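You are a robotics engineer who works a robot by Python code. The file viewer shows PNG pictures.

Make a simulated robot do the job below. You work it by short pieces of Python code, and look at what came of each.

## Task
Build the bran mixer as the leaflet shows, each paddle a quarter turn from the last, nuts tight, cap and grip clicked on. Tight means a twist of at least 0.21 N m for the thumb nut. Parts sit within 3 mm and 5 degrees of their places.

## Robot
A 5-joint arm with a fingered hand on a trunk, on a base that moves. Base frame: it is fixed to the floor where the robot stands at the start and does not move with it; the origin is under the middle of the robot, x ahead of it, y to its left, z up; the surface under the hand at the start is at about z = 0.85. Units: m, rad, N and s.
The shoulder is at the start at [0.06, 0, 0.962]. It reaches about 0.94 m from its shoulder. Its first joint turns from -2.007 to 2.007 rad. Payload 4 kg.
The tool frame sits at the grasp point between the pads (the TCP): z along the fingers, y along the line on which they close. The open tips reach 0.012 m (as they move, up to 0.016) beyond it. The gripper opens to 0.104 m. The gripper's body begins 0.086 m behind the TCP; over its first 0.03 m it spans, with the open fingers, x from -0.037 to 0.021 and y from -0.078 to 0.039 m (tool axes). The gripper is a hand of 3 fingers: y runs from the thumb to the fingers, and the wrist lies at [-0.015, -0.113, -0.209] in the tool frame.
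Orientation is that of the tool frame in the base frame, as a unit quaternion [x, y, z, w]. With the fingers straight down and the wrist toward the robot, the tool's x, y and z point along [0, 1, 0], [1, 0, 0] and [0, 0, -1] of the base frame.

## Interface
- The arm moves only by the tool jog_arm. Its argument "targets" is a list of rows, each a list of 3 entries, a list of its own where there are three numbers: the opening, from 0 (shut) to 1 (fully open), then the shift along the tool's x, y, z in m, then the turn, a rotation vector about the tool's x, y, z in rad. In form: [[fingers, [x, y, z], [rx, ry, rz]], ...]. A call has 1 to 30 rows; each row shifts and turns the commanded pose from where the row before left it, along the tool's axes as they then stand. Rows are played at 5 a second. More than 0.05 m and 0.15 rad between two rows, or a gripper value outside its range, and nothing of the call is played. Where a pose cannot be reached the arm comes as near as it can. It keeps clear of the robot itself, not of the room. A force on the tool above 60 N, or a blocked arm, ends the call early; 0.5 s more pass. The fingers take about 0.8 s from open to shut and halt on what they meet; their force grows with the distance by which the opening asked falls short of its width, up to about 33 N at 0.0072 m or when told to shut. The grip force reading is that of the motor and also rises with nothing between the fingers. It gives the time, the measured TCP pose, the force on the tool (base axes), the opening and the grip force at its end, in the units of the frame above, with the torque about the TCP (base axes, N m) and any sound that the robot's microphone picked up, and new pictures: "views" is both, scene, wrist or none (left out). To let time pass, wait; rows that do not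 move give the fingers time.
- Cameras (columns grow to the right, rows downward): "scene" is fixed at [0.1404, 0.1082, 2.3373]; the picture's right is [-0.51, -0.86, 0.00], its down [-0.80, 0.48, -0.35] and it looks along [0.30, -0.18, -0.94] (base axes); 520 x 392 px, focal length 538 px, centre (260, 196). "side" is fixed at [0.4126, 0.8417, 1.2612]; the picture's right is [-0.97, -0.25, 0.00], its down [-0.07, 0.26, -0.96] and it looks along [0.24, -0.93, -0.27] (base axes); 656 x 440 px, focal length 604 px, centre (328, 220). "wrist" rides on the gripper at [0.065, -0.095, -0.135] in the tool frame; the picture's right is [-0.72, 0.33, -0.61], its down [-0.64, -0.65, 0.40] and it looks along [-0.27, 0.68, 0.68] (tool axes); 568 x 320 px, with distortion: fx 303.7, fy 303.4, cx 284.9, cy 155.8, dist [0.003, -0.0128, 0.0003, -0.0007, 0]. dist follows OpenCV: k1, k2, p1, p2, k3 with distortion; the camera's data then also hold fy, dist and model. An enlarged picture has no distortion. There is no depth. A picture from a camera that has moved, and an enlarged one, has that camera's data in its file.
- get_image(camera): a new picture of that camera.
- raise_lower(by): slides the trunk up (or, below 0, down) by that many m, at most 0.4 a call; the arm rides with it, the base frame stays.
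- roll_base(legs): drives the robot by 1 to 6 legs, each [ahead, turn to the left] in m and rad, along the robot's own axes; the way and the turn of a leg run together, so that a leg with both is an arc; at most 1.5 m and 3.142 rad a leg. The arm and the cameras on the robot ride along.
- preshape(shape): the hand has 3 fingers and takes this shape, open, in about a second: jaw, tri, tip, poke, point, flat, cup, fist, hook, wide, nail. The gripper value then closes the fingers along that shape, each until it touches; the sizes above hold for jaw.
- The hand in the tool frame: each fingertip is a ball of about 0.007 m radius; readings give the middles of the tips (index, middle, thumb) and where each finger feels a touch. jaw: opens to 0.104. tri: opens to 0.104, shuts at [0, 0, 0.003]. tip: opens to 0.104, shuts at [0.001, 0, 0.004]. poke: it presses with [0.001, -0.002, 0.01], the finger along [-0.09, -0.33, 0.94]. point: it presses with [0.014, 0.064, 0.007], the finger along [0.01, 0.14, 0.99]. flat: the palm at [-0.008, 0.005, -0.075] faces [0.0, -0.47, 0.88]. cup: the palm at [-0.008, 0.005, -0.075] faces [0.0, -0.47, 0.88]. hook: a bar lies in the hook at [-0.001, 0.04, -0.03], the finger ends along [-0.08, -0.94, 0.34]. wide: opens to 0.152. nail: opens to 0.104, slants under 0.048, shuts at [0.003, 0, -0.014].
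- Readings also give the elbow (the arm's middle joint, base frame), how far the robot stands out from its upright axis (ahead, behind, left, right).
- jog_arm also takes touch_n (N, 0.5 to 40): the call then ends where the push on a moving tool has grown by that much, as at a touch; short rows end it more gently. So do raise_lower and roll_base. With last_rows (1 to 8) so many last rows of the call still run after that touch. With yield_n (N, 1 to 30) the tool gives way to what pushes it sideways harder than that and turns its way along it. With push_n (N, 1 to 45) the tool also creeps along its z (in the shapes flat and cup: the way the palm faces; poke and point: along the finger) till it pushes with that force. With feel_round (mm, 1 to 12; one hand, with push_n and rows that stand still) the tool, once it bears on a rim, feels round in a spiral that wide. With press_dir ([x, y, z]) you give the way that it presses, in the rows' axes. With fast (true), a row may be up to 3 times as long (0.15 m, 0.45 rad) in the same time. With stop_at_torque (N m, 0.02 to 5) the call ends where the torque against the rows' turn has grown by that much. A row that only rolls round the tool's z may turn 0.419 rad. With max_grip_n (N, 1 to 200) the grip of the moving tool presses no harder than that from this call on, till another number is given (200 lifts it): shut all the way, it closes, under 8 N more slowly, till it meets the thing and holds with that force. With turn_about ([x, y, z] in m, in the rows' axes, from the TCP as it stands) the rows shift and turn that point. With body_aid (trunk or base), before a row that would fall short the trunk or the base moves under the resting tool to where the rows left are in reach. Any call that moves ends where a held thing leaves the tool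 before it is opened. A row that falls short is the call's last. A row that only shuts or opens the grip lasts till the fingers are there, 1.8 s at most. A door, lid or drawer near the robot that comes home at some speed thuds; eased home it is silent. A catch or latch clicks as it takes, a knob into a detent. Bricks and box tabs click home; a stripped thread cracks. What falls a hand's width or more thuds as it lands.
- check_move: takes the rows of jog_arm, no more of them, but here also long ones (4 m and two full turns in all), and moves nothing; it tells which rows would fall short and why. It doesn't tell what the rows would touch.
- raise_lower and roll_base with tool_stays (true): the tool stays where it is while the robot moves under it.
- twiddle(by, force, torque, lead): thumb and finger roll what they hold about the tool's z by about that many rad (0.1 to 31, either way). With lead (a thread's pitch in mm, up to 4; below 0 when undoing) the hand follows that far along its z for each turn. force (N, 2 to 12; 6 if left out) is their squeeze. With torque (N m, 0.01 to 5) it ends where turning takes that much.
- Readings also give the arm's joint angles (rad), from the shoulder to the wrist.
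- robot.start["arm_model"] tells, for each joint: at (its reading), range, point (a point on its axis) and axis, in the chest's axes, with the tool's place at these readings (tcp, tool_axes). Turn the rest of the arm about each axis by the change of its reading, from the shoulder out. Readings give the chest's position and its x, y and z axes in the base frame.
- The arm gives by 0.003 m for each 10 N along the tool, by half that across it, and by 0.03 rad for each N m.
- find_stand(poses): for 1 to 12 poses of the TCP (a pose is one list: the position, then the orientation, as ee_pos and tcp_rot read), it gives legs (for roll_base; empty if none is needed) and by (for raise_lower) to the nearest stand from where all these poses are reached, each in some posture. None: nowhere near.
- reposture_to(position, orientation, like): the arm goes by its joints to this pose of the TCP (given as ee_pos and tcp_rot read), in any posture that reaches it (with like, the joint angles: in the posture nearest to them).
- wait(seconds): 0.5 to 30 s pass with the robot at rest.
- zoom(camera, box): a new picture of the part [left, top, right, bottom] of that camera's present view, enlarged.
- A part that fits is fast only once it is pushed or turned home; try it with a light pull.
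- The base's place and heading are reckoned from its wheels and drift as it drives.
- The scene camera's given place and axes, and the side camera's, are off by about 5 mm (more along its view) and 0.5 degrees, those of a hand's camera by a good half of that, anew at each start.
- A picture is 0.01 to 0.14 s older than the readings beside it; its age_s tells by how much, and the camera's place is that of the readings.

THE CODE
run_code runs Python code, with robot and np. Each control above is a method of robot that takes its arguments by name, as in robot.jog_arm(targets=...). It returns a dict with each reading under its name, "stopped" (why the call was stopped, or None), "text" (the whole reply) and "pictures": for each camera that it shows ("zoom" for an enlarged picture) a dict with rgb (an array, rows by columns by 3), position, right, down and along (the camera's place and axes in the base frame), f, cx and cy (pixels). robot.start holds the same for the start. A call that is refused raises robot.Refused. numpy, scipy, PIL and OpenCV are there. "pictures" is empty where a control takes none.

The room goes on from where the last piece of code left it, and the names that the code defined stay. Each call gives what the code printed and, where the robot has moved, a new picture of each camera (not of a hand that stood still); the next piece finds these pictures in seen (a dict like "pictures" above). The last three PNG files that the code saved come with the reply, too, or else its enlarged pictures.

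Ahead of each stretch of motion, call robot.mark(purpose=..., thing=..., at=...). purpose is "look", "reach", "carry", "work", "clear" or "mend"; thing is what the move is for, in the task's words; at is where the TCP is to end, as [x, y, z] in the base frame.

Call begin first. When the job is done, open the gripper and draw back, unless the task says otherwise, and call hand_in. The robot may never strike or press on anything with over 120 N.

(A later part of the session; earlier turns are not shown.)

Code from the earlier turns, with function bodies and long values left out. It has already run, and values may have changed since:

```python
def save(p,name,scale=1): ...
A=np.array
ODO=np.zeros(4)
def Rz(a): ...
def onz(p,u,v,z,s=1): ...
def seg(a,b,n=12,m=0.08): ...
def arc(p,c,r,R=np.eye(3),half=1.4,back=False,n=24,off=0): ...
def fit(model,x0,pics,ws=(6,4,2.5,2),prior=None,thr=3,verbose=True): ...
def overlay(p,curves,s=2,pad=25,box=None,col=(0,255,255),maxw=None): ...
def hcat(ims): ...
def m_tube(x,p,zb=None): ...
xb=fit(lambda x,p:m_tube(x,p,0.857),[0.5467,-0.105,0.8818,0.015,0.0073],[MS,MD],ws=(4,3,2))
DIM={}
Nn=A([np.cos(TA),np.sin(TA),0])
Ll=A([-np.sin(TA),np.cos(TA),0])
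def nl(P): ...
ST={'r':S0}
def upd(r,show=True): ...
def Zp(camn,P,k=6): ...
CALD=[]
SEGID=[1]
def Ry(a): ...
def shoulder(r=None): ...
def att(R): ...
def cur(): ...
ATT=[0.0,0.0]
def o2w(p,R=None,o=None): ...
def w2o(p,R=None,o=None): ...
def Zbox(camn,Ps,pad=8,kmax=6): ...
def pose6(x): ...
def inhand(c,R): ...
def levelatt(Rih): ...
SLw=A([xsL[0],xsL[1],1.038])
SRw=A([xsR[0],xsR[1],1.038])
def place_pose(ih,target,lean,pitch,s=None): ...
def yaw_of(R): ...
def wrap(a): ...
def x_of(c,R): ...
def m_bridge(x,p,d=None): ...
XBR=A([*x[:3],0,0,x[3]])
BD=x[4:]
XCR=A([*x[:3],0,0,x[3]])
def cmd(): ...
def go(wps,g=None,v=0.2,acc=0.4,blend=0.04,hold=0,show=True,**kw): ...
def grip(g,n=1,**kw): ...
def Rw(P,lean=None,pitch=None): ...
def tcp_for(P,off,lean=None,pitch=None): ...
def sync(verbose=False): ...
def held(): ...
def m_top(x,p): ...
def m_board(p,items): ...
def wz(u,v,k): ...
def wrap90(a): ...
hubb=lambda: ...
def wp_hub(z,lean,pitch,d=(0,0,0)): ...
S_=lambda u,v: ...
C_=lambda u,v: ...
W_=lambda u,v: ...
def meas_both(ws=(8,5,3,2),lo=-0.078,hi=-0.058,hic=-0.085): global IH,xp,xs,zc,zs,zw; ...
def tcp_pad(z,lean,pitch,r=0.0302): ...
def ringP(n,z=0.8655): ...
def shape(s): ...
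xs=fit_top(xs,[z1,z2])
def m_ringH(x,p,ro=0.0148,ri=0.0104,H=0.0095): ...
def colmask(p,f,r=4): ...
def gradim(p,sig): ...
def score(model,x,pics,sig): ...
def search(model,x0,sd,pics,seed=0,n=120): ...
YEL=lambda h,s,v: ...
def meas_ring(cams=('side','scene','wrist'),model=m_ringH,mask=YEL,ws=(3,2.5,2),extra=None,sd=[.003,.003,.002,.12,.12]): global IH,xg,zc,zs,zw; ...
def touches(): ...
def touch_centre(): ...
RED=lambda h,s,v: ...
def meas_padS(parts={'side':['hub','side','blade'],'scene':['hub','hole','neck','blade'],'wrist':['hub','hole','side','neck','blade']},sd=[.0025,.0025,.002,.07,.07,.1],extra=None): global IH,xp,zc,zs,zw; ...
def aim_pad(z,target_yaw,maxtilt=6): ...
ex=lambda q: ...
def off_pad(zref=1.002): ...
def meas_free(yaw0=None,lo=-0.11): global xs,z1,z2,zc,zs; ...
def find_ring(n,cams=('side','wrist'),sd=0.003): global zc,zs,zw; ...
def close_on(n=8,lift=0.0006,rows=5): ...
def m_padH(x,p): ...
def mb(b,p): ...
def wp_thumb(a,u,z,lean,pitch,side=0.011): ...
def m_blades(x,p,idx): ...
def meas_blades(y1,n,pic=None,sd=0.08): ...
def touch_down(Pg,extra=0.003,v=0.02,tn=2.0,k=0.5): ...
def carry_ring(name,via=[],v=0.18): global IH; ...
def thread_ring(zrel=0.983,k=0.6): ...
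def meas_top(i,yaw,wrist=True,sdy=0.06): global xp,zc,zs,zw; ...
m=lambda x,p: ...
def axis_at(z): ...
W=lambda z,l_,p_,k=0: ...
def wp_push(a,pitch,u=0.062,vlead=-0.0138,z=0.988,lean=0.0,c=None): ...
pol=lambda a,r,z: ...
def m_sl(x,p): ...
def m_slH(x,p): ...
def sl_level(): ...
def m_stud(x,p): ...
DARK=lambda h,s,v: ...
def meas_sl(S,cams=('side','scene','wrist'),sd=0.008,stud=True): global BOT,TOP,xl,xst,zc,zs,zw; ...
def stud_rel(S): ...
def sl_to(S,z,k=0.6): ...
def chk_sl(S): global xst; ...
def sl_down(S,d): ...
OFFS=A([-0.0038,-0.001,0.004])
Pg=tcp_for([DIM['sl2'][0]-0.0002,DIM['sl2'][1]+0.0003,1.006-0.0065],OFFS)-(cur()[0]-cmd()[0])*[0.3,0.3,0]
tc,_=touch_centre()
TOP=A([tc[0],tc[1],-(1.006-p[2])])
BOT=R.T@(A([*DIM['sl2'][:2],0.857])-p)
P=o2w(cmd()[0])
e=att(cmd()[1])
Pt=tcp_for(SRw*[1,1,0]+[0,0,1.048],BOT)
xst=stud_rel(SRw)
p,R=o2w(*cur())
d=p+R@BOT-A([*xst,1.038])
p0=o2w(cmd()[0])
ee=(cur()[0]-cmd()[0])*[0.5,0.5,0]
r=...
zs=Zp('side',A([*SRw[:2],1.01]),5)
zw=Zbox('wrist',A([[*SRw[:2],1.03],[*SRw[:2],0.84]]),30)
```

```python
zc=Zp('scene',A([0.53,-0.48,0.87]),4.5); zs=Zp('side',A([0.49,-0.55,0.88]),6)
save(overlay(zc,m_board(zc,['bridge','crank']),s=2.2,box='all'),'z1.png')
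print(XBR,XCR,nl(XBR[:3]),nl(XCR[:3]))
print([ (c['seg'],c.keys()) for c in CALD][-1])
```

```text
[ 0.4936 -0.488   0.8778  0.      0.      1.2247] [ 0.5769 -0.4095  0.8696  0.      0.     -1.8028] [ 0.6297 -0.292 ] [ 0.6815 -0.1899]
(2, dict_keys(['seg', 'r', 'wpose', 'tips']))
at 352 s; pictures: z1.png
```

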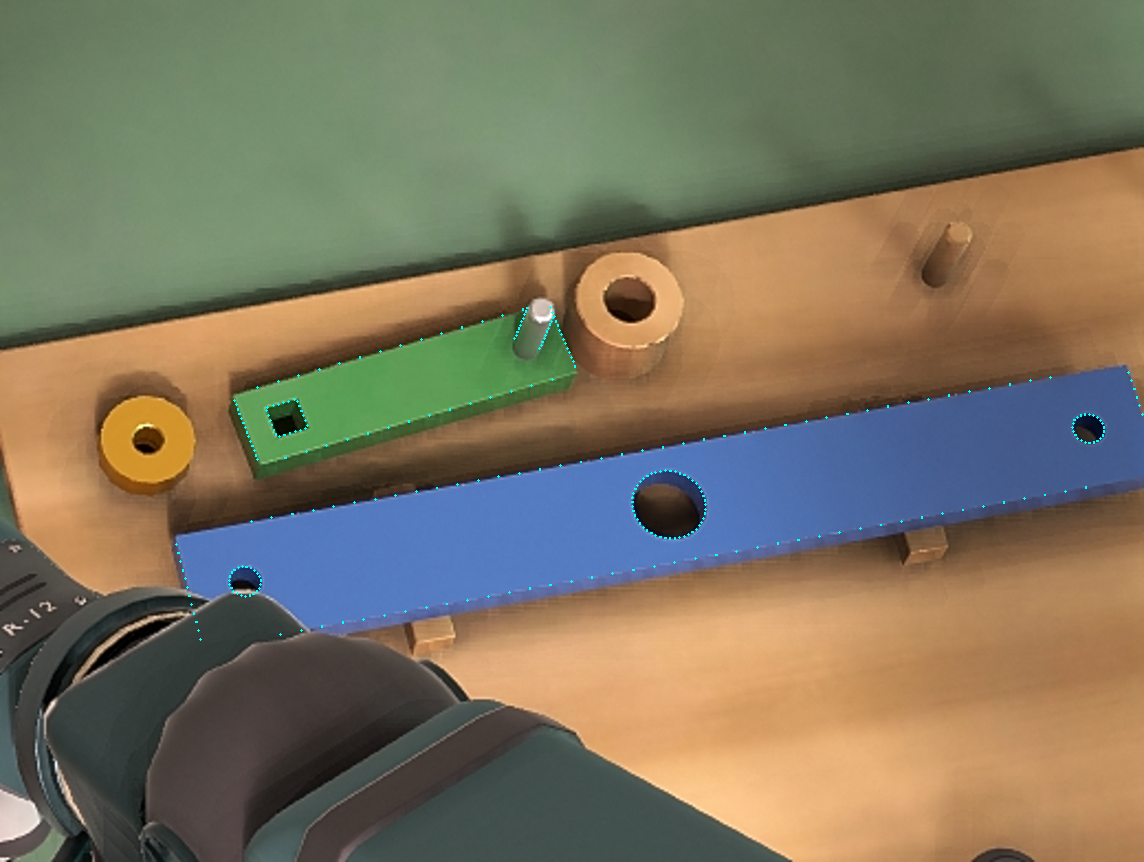

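```python
c0=onz(zc,629/2.2,300/2.2,0.882); x=fit(lambda x,p:m_tube(x,p,0.858)+[arc(p,[x[0],x[1],0.8573],x[3],half=1.0)],[*c0,0.016,0.0072],[zc],ws=(6,4,2)); print(x,nl(x[:3]))
save(overlay(zc,m_tube(x,zc,0.858)+[arc(zc,[x[0],x[1],0.8573],x[3],half=1.0)],s=4),'z1.png')
pin=XCR[:3]+Rz(XCR[5])@A([0.0763,0,0]); print('pin',nl(pin))
for l in [-3,-2,-1,0]:
    Pg=tcp_for([XBR[0],XBR[1],0.8723],[-0.002,0,0.0035],np.radians(l),0); Rt=Rw(Pg,np.radians(l),0); print(l,np.degrees(att(Rt)),'stand top in tool',Rt.T@(x[:3]-Pg),'pin top',Rt.T@(pin+[0,0,0.028]-Pg))
```

```text
fit n ['100/106'] med 0.17 inl 0.88
[ 0.5534 -0.5146  0.8811  0.0157  0.0075] [ 0.695  -0.2968]
pin [ 0.6902 -0.2657]
-3 [-18.3829  -3.       0.    ] stand top in tool [-0.0089  0.0651 -0.0049] pin top [ 0.0214  0.0611 -0.0231]
-2 [-19.8047  -2.      -0.    ] stand top in tool [-0.0071  0.0653 -0.0051] pin top [ 0.0234  0.0605 -0.0227]
-1 [-21.2295  -1.      -0.    ] stand top in tool [-0.0053  0.0654 -0.0052] pin top [ 0.0253  0.0598 -0.0223]
0 [-22.6554   0.       0.    ] stand top in tool [-0.0036  0.0654 -0.0053] pin top [ 0.0272  0.0591 -0.0218]
at 352 s; pictures: z1.png
```

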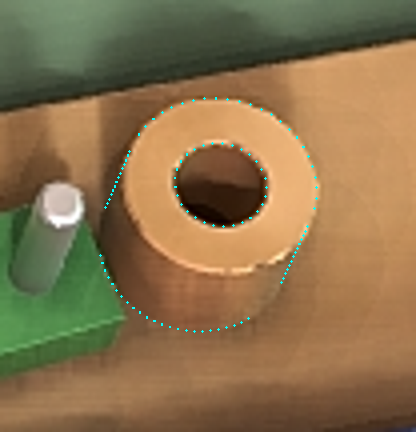

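```python
P=o2w(cmd()[0]); e=att(cmd()[1])
ATT[:]=[np.radians(-2),0]
Pg=tcp_for([XBR[0],XBR[1],0.8728],[-0.0005,0.0007,0.0035]); print(Pg)
robot.mark(purpose='reach',thing='bridge',at=[float(a) for a in Pg])
go([dict(p=P*[1,1,0]+[0,0,1.09],lean=e[1],pitch=e[2],g=0.34),dict(p=Pg*[1,1,0]+[0,0,1.02],g=0.45),dict(p=Pg+[0,0,0.035],g=0.45)],v=0.18,acc=0.3,blend=0.035,hold=1)
zw=wz(230,200,1.3); BLU=lambda h,s,v:(h>100)&(h<125)&(s>70); colmask(zw,BLU,3)
m=lambda x,p:m_bridge([x[0],x[1],XBR[2],0,0,x[2]],p)
x=fit(m,XBR[[0,1,5]],[zw],ws=(5,3,2)); print((x-XBR[[0,1,5]])*[1000,1000,57.3]); save(overlay(zw,m(x,zw),s=2,box='all'),'z1.png')
```

```text
[ 0.4931 -0.4872  0.8763]
t 355.7 stop None | pw [ 0.4934 -0.4886  0.9101] F [0.5, -0.4, -0.9] M [-0.01, -0.05, -0.08] gap 0.0452 gf 0.1
    fingertips: [[0.0061, 0.0298, 0.003], [-0.0108, 0.0303, 0.0042], [0.0003, -0.031, 0.0028]] | joints allow a turn about the tool's z of: [0.0, 0.0]
    rows 17 meas-cmd mm [ 0.3 -1.4 -1.2] att [-20.11  -1.88  -0.09]
fit n ['119/200'] med 0.27 inl 0.92
[ 0.2402  0.7908 -0.0896]
at 356 s; pictures: scene, wrist, side, z1.png
```

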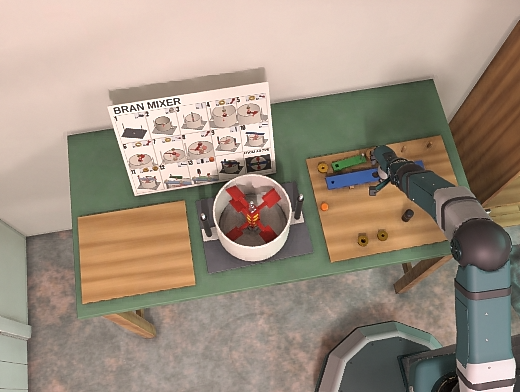

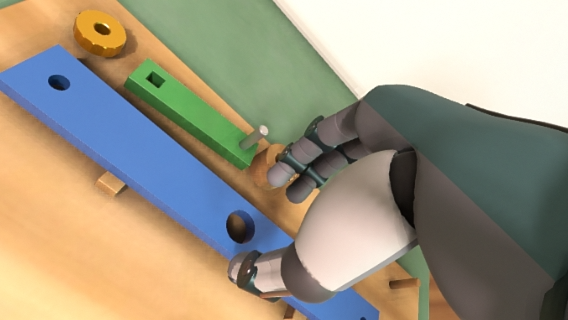

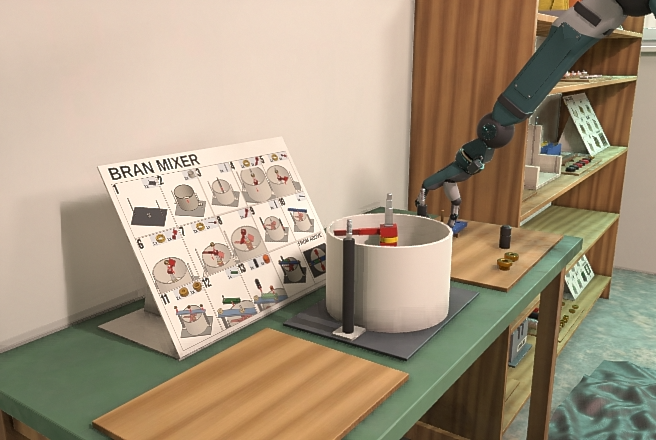

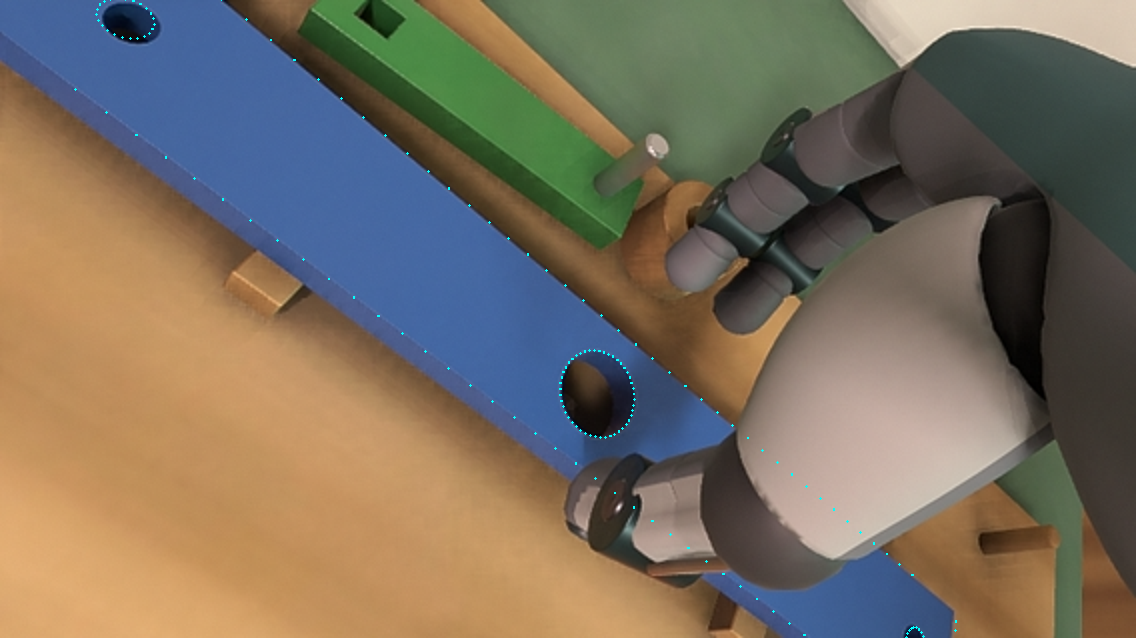

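```python
r=go([Pg+[0,0.0006,0.0006]],v=0.025,touch_n=2.5)
if not r['stopped']: grip(0,5,max_grip_n=22)
IH=inhand(*pose6(XBR))
def meas_br(cams=('side','scene','wrist'),sd=[.002,.002,.0015,.04,.015,.02],ws=(4,3,2),extra=None):
    global xb,IH,zs,zc,zw
    x0=x_of(*held()); c,R=pose6(x0); pics=[]; E=A([c+R[:,0]*0.15*s+[0,0,z] for s in (1,-1) for z in (0.01,-0.03)])
    if 'side' in cams: zs=Zbox('side',E,14); pics.append(zs)
    if 'scene' in cams: zc=Zbox('scene',E,10); pics.append(zc)
    if 'wrist' in cams: zw=wz(215,160,1.01); zw['wk']=0.8; pics.append(zw)
    for q in pics: colmask(q,BLU,3)
    x1=search(m_bridge,x0,sd,pics,n=70); xb=fit(m_bridge,x1,pics,ws=ws,prior=[.02,.02,.02,.3,.3,.3]); IH=inhand(*pose6(xb))
    print('bridge',xb[:3],np.degrees(xb[3:]).round(2),'pred',x0[:3],np.degrees(x0[3:]).round(2),'in hand',IH[0],'level',np.degrees(levelatt(IH[1])).round(2))
    save(hcat([overlay(q,m_bridge(xb,q)+(extra(q) if extra else []),s=1.2,box='all') for q in pics]),'z1.png')
meas_br()
```

```text
t 357.7 stop None | pw [ 0.4931 -0.4876  0.8763] F [0.2, 0.7, 0.4] M [0.02, 0.03, 0.0] gap 0.0452 gf 0.0
    fingertips: [[0.0061, 0.0298, 0.003], [-0.0108, 0.0303, 0.0042], [0.0003, -0.031, 0.0028]] | joints allow a turn about the tool's z of: [0.0, 0.0]
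    rows 8 meas-cmd mm [-0.  -1.  -0.6] att [-20.11  -1.78  -0.15]
t 359.7 stop None | pw [ 0.4931 -0.4876  0.876 ] F [0.2, 0.1, 1.6] M [-0.02, -0.01, -0.03] gap 0.0306 gf 21.7
    mean force: [0.01, 0.13, -0.16] | fingertips: [[0.006, 0.0232, 0.0035], [-0.011, 0.0233, 0.0034], [-0.0002, -0.0215, 0.0036]] | touch: [[0.0066, 0.0192, 0.0046], [-0.0104, 0.0192, 0.0033], [0.0006, -0.0175, 0.0024]] | joints allow a turn about the tool's z of: [0.0, 0.0]
    rows 5 meas-cmd mm [-0.  -1.  -0.9] att [-20.11  -1.78  -0.15]
fit n ['47/200', '147/200', '137/200'] med 0.32 inl 0.93
bridge [ 0.4926 -0.4874  0.8785] [-0.05 -0.25 70.18] pred [ 0.4936 -0.488   0.8778] [ 0.    0.   70.17] in hand [-0.0001 -0.0006 -0.0025] level [-2.04 -0.11]
at 360 s; pictures: scene, wrist, side
```

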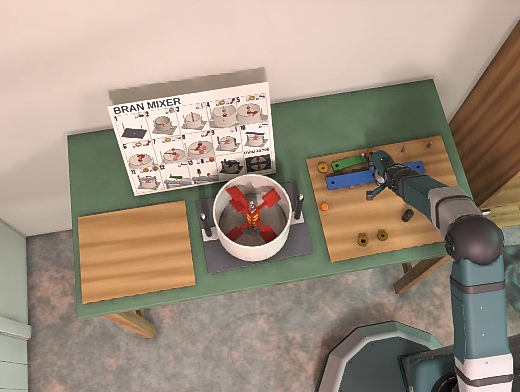

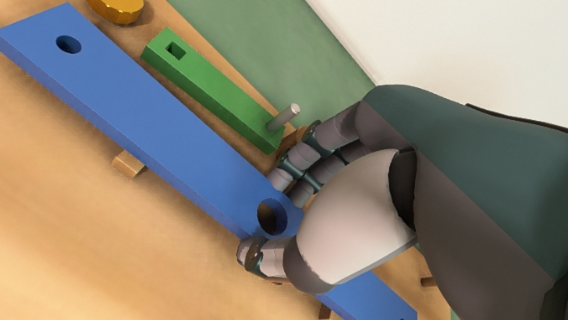

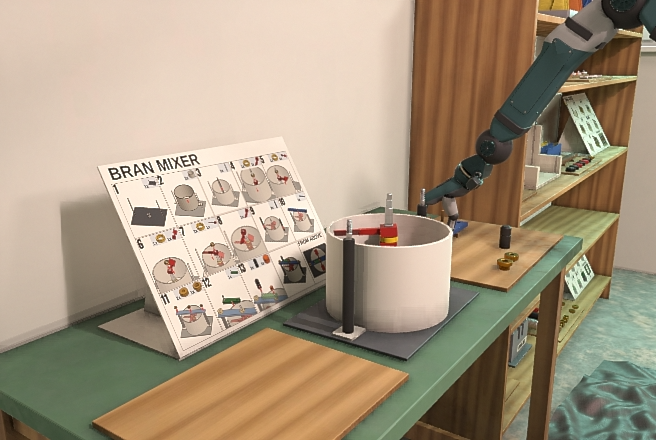

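```python
from scipy.optimize import brentq
YBr=np.arctan2(*(SLw-SRw)[1::-1]); CBm=(SLw+SRw)/2; print(np.degrees(YBr),CBm,np.linalg.norm((SLw-SRw)[:2])/2)
def drive_for(ih,target,yaw,la):
    h=A(ST['r']['chest axes'][0])*[1,1,0]; s0=shoulder()
    f=lambda D:wrap(yaw_of(place_pose(ih,target,la[0],la[1],s=s0+h*D)[1])-yaw)
    D=brentq(f,-0.6,0.6); p,_=place_pose(ih,target,la[0],la[1],s=s0+h*D); return D,o2w(w2o(p)-h*D)
ATT[:]=levelatt(IH[1]); D,Ppre=drive_for(IH,CBm*[1,1,0]+[0,0,1.088],YBr,ATT); print(D,Ppre,nl(Ppre))
robot.mark(purpose='carry',thing='bridge',at=[float(CBm[0]),float(CBm[1]),1.018])
P=o2w(cmd()[0])
go([P+[0,0,0.10],Ppre],v=0.13,acc=0.2,blend=0.05,hold=1)
def meas_br(cams=('side','scene','wrist'),sd=[.002,.002,.0015,.04,.015,.02],ws=(4,3,2),extra=None):
    global xb,IH,zs,zc,zw
    x0=x_of(*held()); c,R=pose6(x0); pics=[]; E=A([c+R[:,0]*0.15*s+[0,0,z] for s in (1,-1) for z in (0.01,-0.045)])
    if 'side' in cams: zs=Zbox('side',E,14); pics.append(zs)
    if 'scene' in cams: zc=Zbox('scene',E,10); pics.append(zc)
    if 'wrist' in cams: zw=wz(215,160,1.01); zw['wk']=0.8; pics.append(zw)
    for q in pics: colmask(q,BLU,3)
    x1=search(m_bridge,x0,sd,pics,n=70); xb=fit(m_bridge,x1,pics,ws=ws,prior=[.02,.02,.02,.3,.3,.3]); IH=inhand(*pose6(xb))
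    print('bridge',xb[:3],np.degrees(xb[3:]).round(2),'pred',x0[:3],np.degrees(x0[3:]).round(2),'in hand',IH[0],'level',np.degrees(levelatt(IH[1])).round(2))
    for q,n in zip(pics,['z1.png','z2.png','z3.png']): save(overlay(q,m_bridge(xb,q)+(extra(q) if extra else []),s=2,box='all'),n)
meas_br()
```

```text
71.12949034531708 [ 0.5465 -0.1049  1.038 ] 0.12856262839382515
0.36496685139429436 [ 0.4201 -0.4487  1.0855] [ 0.5473 -0.2798]
t 362.9 stop None | pw [ 0.4192 -0.4484  1.0849] F [-0.9, 0.9, -2.2] M [0.03, 0.01, -0.01] gap 0.0304 gf 21.6
    fingertips: [[0.006, 0.0232, 0.0035], [-0.011, 0.0233, 0.0034], [0.0008, -0.0211, 0.0022]] | touch: [[0.0057, 0.019, 0.0054], [-0.0104, 0.0183, 0.0039], [0.0004, -0.0162, 0.0031]] | joints allow a turn about the tool's z of: [0.0, 0.0]
    rows 14 meas-cmd mm [-0.9  0.3 -0.6] att [-19.06  -1.88  -0.07]
fit n ['170/200', '143/200', '118/200'] med 0.32 inl 0.9
bridge [ 0.4198 -0.4485  1.0853] [ 1.26 -0.13 70.44] pred [ 0.4187 -0.4483  1.0874] [ 0.04 -0.16 71.23] in hand [ 0.0001  0.0006 -0.0004] level [-2.02 -1.33]
at 363 s; pictures: scene, wrist, side, z1.png, z2.png, z3.png
```

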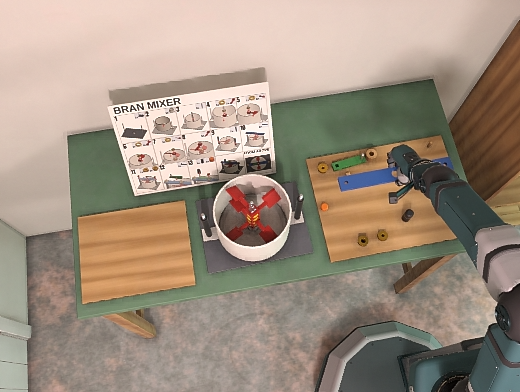

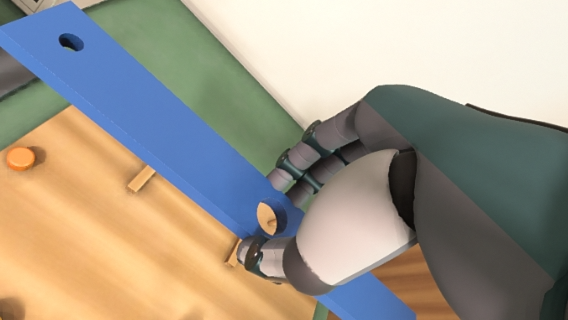

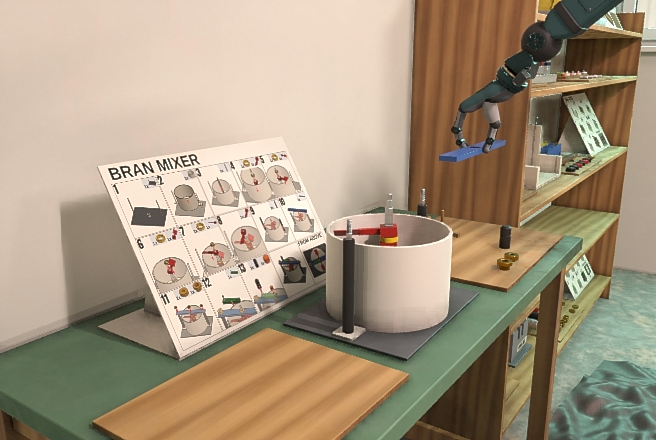

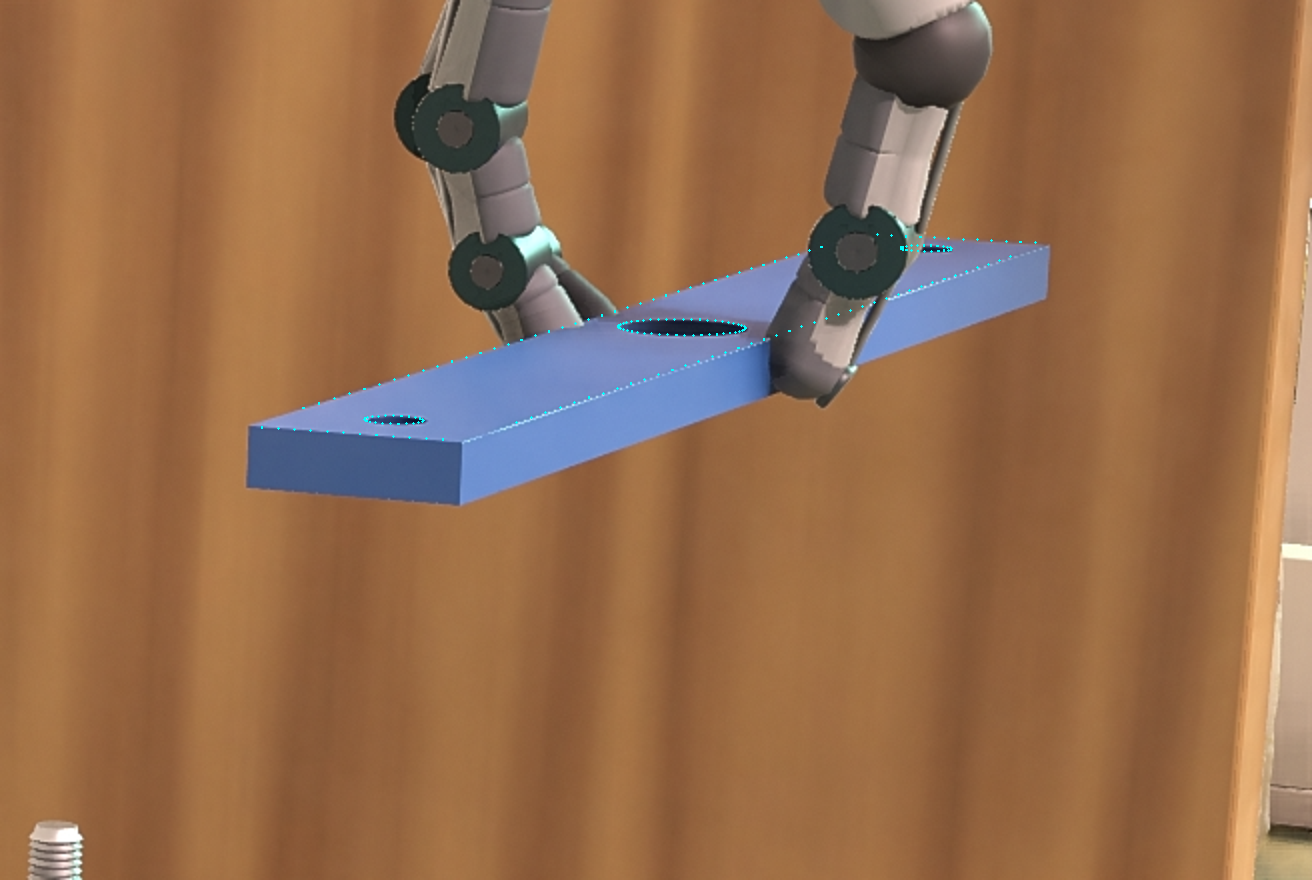

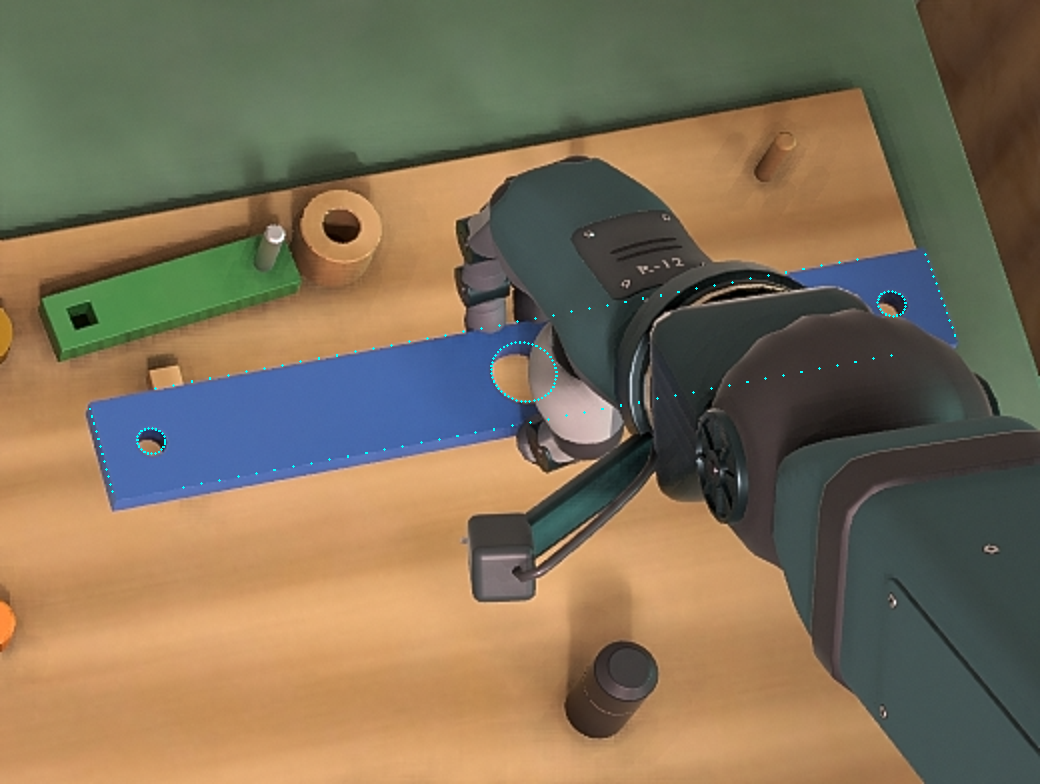

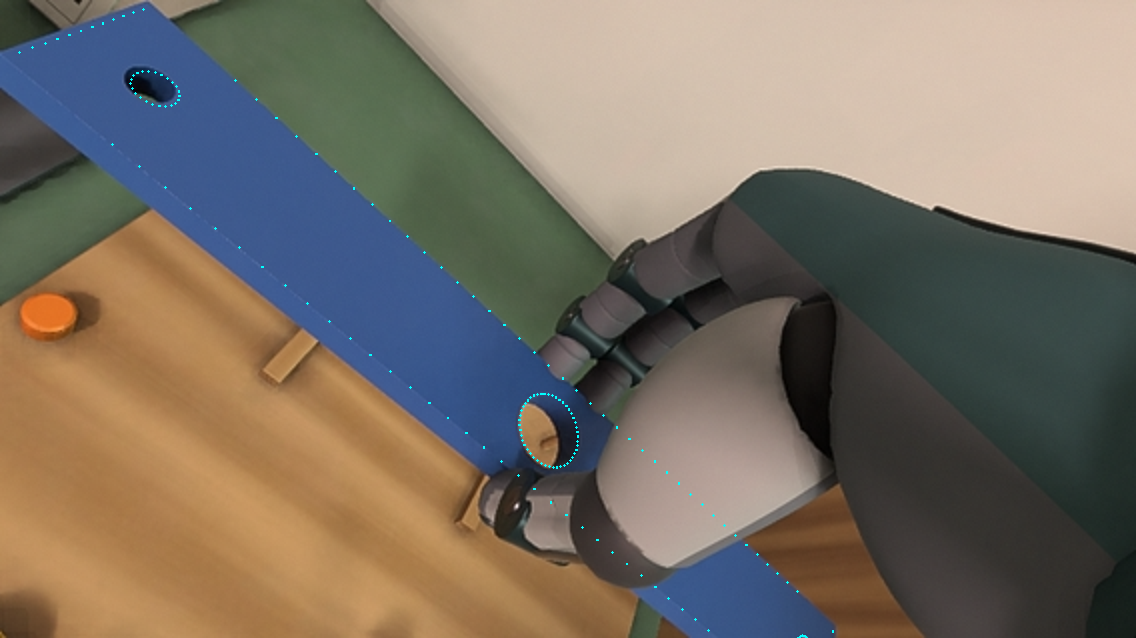

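```python
ATT[:]=levelatt(IH[1]); D,Ppre=drive_for(IH,CBm*[1,1,0]+[0,0,1.06],YBr,ATT); print(D,Ppre-o2w(cur()[0]))
r=robot.roll_base(legs=[[float(D),0]]); upd(r); sync(); print(r['robot x, y, heading'])
exb=lambda q:m_stud(SLw,q)+m_stud(SRw,q)+m_top(xs,dict(q,parts=['rnd','pin']))
meas_br(cams=('side','scene'),sd=[.004,.004,.0015,.02,.01,.015],extra=exb)
```

```text
0.3563023330790585 [ 0.0028  0.0082 -0.0253]
t 365.2 stop None | pw [ 0.5426 -0.1159  1.0847] F [0.1, 0.4, -2.1] M [0.04, 0.02, -0.05] gap 0.0304 gf 22.3
    fingertips: [[0.006, 0.0232, 0.0035], [-0.011, 0.0233, 0.0034], [0.0008, -0.0211, 0.0022]] | touch: [[0.0061, 0.0192, 0.0037], [-0.0106, 0.0189, 0.0045], [0.0013, -0.0169, 0.0024]]
[0.0064, 0.0167, 1.22]
fit n ['159/200', '127/200'] med 0.16 inl 0.96
bridge [ 0.5425 -0.1196  1.0852] [ 0.75 -0.16 70.31] pred [ 0.5432 -0.116   1.0851] [ 1.36 -0.2  70.37] in hand [-0.0035  0.0011 -0.0003] level [-1.98 -0.72]
at 365 s; pictures: scene, wrist, side, z1.png, z2.png
```

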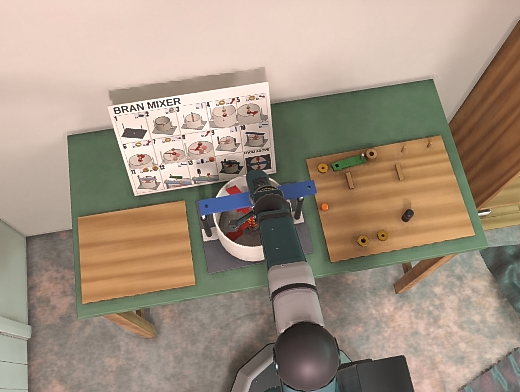

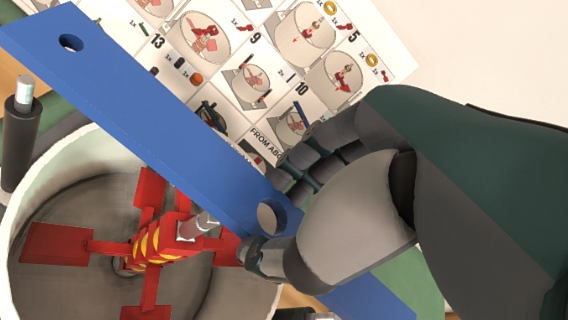

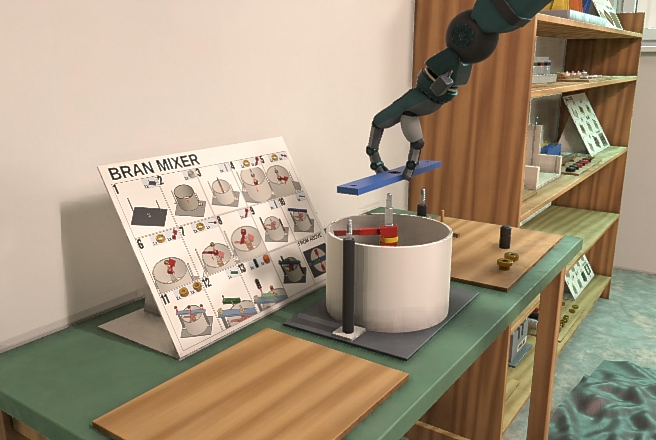

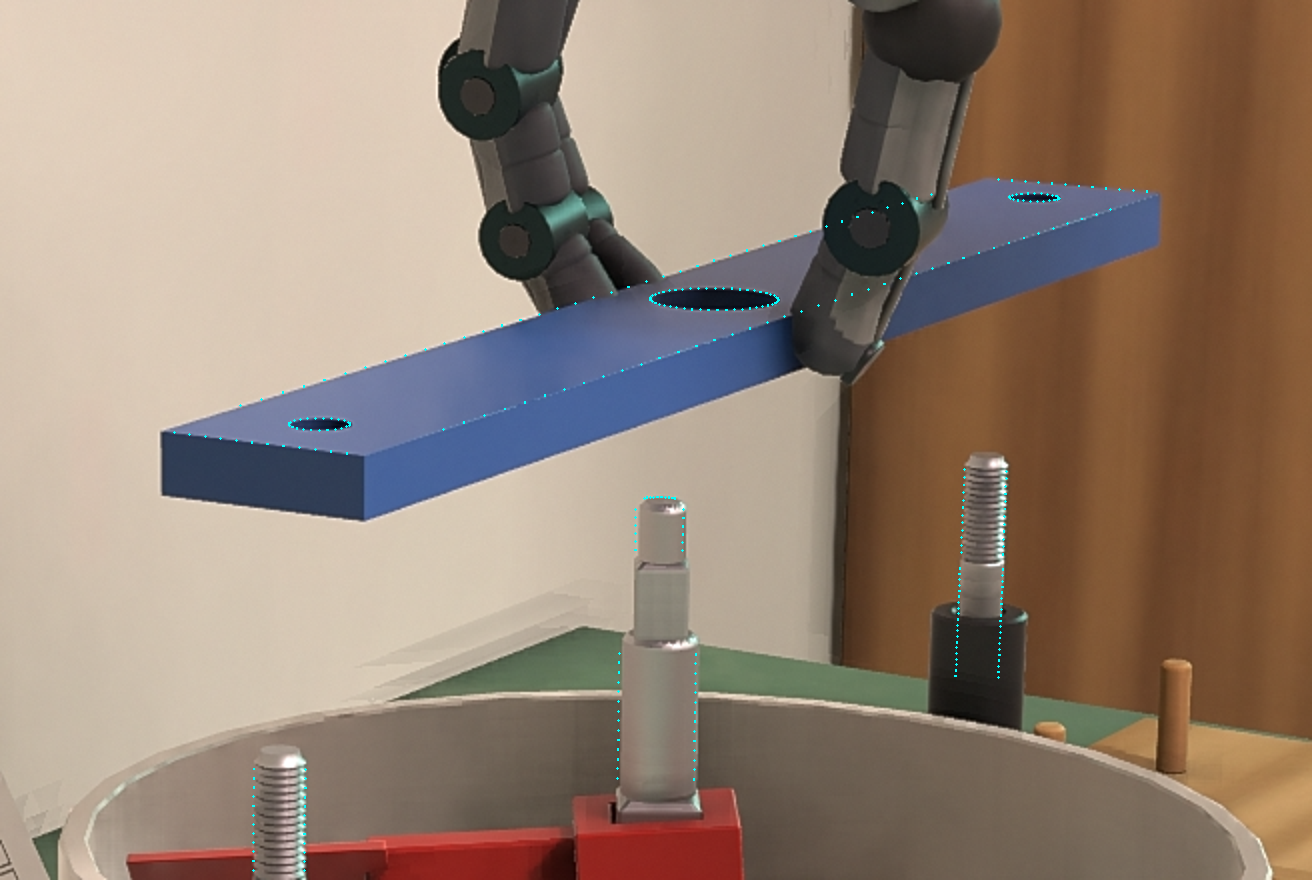

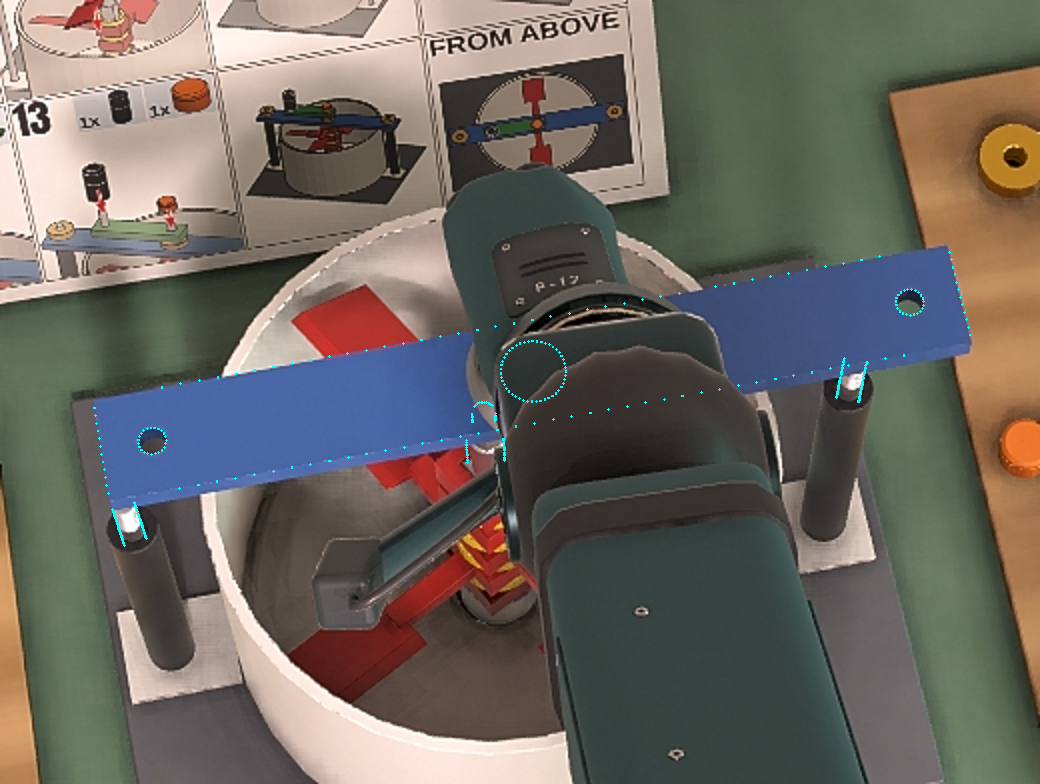

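```python
ODO[:2]+=A([0.5425-0.5432,-0.1196+0.116]); SEGID[0]=3; IH=inhand(*pose6(xb)); print(IH[0])
def br_pose(z,yaw=None,c=None):
    la=levelatt(IH[1]); tg=(CBm if c is None else c)*[1,1,0]+[0,0,z]; yaw=YBr if yaw is None else yaw
    f=lambda l:wrap(yaw_of(place_pose(IH,tg,l,la[1])[1])-yaw); l=brentq(f,la[0]-0.1,la[0]+0.1); print('tilt',np.degrees(l-la[0]).round(2))
    return dict(p=place_pose(IH,tg,l,la[1])[0],lean=l,pitch=la[1])
w=br_pose(1.0525); w['p']=w['p']-(cur()[0]-cmd()[0])*[0.5,0.5,0]; ATT[:]=[w['lean'],w['pitch']]
go([dict(w,p=w['p']+[0,0,0.022]),w],v=0.04,acc=0.15,blend=0.008,hold=1)
def m_brB(x,p):
    c,R=pose6(x); Lh,Wh=BD[:2]; e=lambda u,v,w=-0.0105:c+R@A([u,v,w]); out=m_bridge(x,p)
    if p['cam']=='side': out+=[seg(e(Lh,-Wh),e(Lh,Wh)),seg(e(Lh,Wh),e(-Lh,Wh),40)]
    return out
def ends():
    c,R=pose6(xb); o=[c+R@A([s*BD[2],0,-0.0105])-S for s,S in ((1,SLw),(-1,SRw))]
    print('hole bottom - stud top mm: left (n,l,z)',(np.r_[o[0][:2]@Nn[:2],o[0][:2]@Ll[:2],o[0][2]]*1000).round(1),'right',(np.r_[o[1][:2]@Nn[:2],o[1][:2]@Ll[:2],o[1][2]]*1000).round(1)); return o
meas_br(cams=('side','scene'),sd=[.0015,.0015,.001,.02,.005,.008],extra=exb); o=ends()
```

```text
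[ 0.0001  0.0006 -0.0004]
tilt 0.52
t 366.9 stop None | pw [ 0.5463 -0.1053  1.0526] F [0.3, 0.6, -2.7] M [-0.04, 0.01, 0.0] gap 0.0304 gf 22.2
    fingertips: [[0.006, 0.0232, 0.0035], [-0.011, 0.0233, 0.0034], [0.0008, -0.0211, 0.0022]] | touch: [[0.0054, 0.0189, 0.0045], [-0.011, 0.0184, 0.004], [0.0009, -0.0169, 0.003]] | joints allow a turn about the tool's z of: [0.0, 0.0]
    rows 8 meas-cmd mm [-0.3 -1.   0.5] att [-18.56  -1.45  -0.65]
fit n ['171/200', '127/200'] med 0.13 inl 0.98
bridge [ 0.546  -0.1047  1.0531] [ 0.27 -0.63 70.94] pred [ 0.5469 -0.1054  1.053 ] [ 0.08 -0.53 70.9 ] in hand [ 0.0005 -0.0005 -0.0006] level [-2.09 -0.92]
hole bottom - stud top mm: left (n,l,z) [-0.2  0.   6.1] right [-1.   0.3  3.2]
at 367 s; pictures: scene, wrist, side, z1.png, z2.png
```

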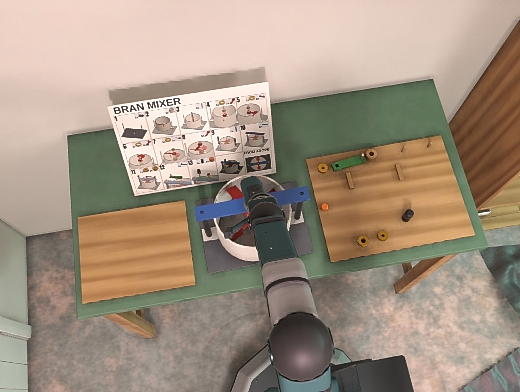

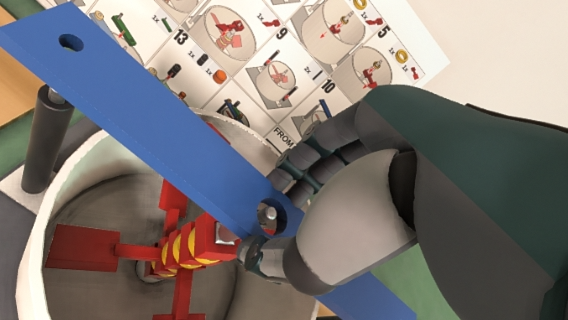

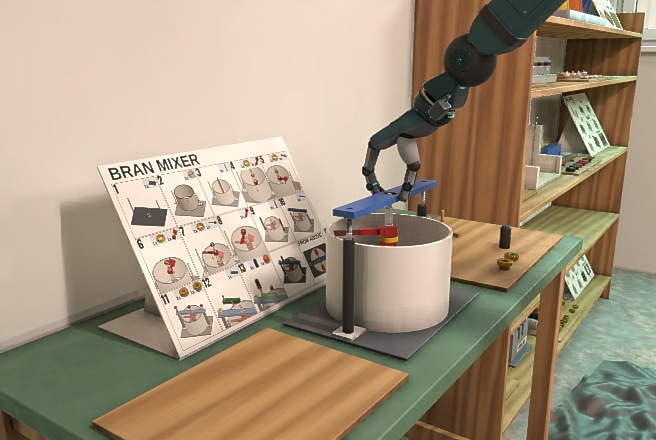

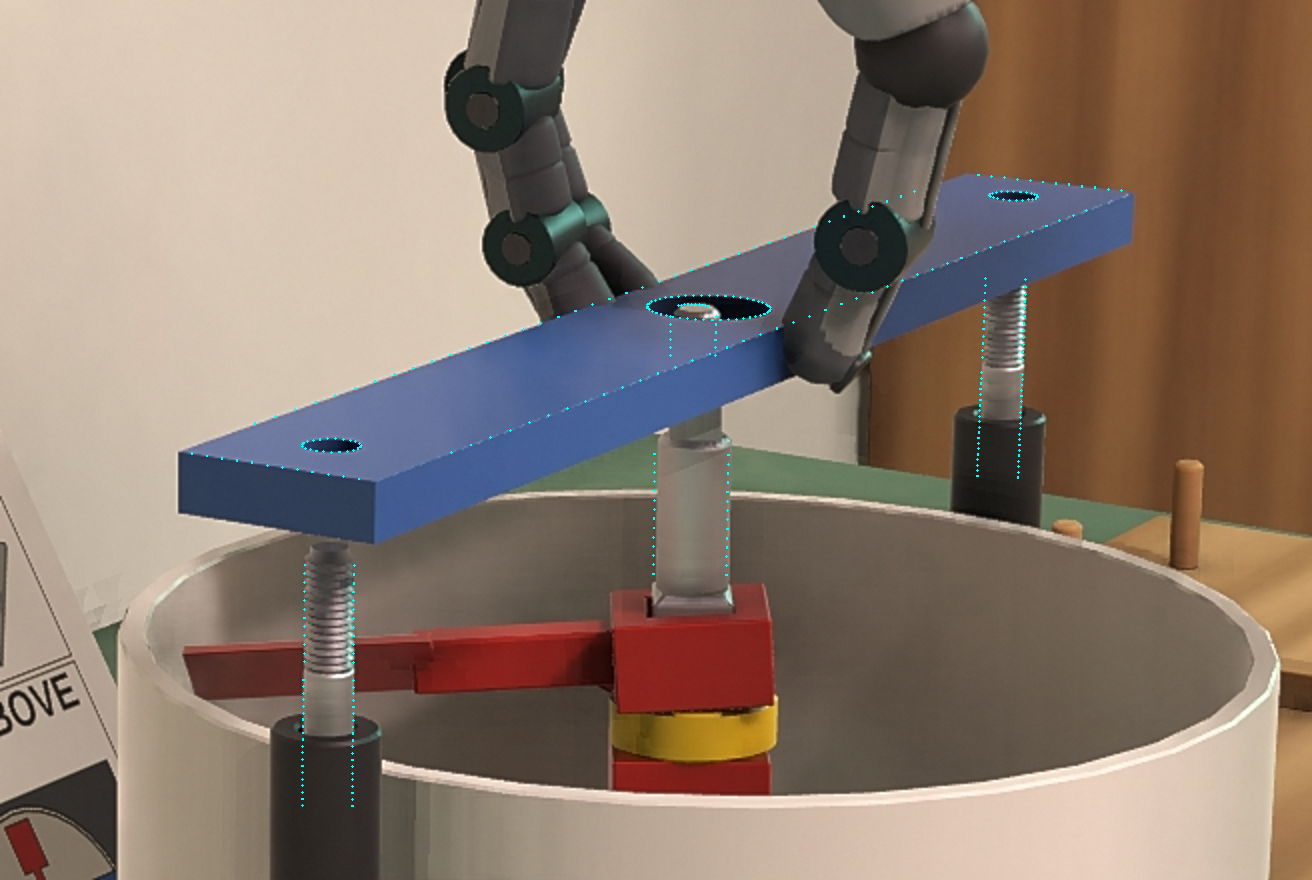

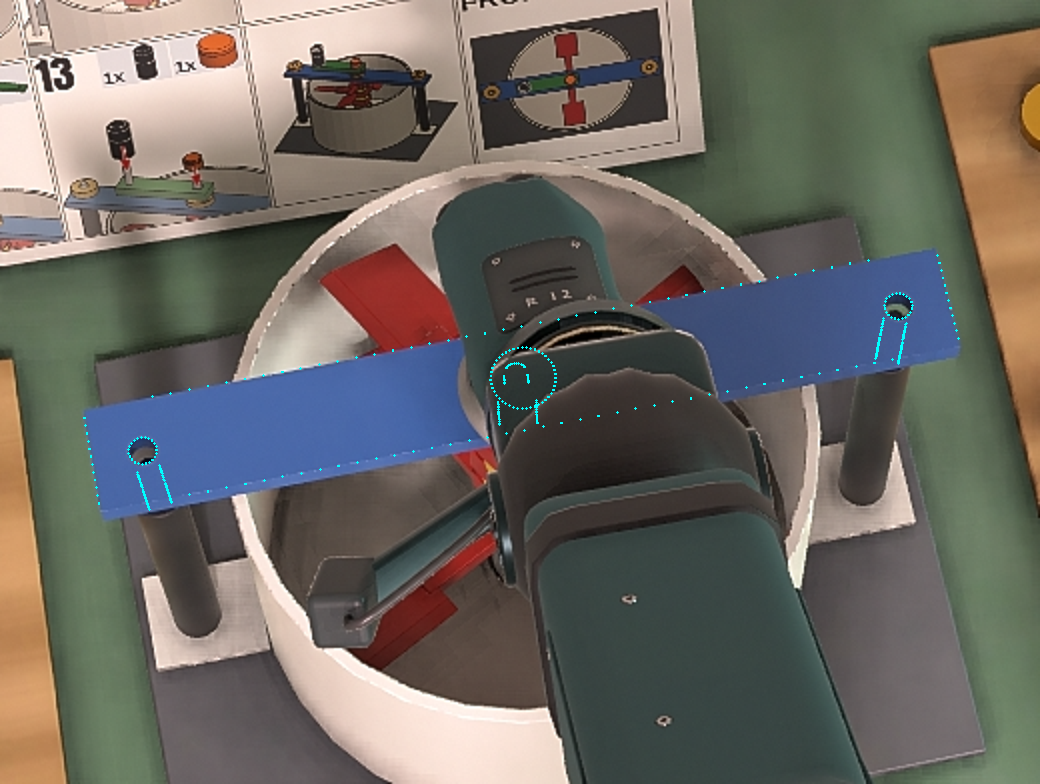

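```python
Nn3=A([Nn[0],Nn[1],0]); p0=o2w(cmd()[0])+Nn3*0.0006
r=go([p0-[0,0,0.002],p0-[0,0,0.016]],v=0.012,blend=0.001,touch_n=2.5)
meas_br(cams=('side','scene'),sd=[.0015,.0015,.001,.02,.01,.008],extra=exb); o=ends()
```

```text
t 369.2 stop None | pw [ 0.547  -0.1053  1.0365] F [-0.5, -0.4, -2.7] M [-0.01, -0.01, 0.03] gap 0.0295 gf 21.9
    fingertips: [[0.006, 0.0232, 0.0035], [-0.011, 0.0233, 0.0034], [0.0008, -0.0221, 0.0033]] | touch: [[0.0059, 0.0191, 0.004], [-0.0111, 0.0193, 0.004], [0.001, -0.0173, 0.0027]] | joints allow a turn about the tool's z of: [0.0, 0.0]
    rows 7 meas-cmd mm [-0.2 -0.8  0.4] att [-18.4   -1.29  -0.62]
fit n ['161/200', '118/200'] med 0.18 inl 0.91
bridge [ 0.5468 -0.1047  1.0369] [-0.53 -0.69 70.75] pred [ 0.5467 -0.1047  1.037 ] [ 0.3  -0.79 71.1 ] in hand [ 0.0005 -0.0004 -0.0004] level [-1.98 -0.08]
hole bottom - stud top mm: left (n,l,z) [  1.1   0.2 -10.1] right [ -0.6   0.5 -13.2]
at 369 s; pictures: scene, wrist, side, z1.png, z2.png
```

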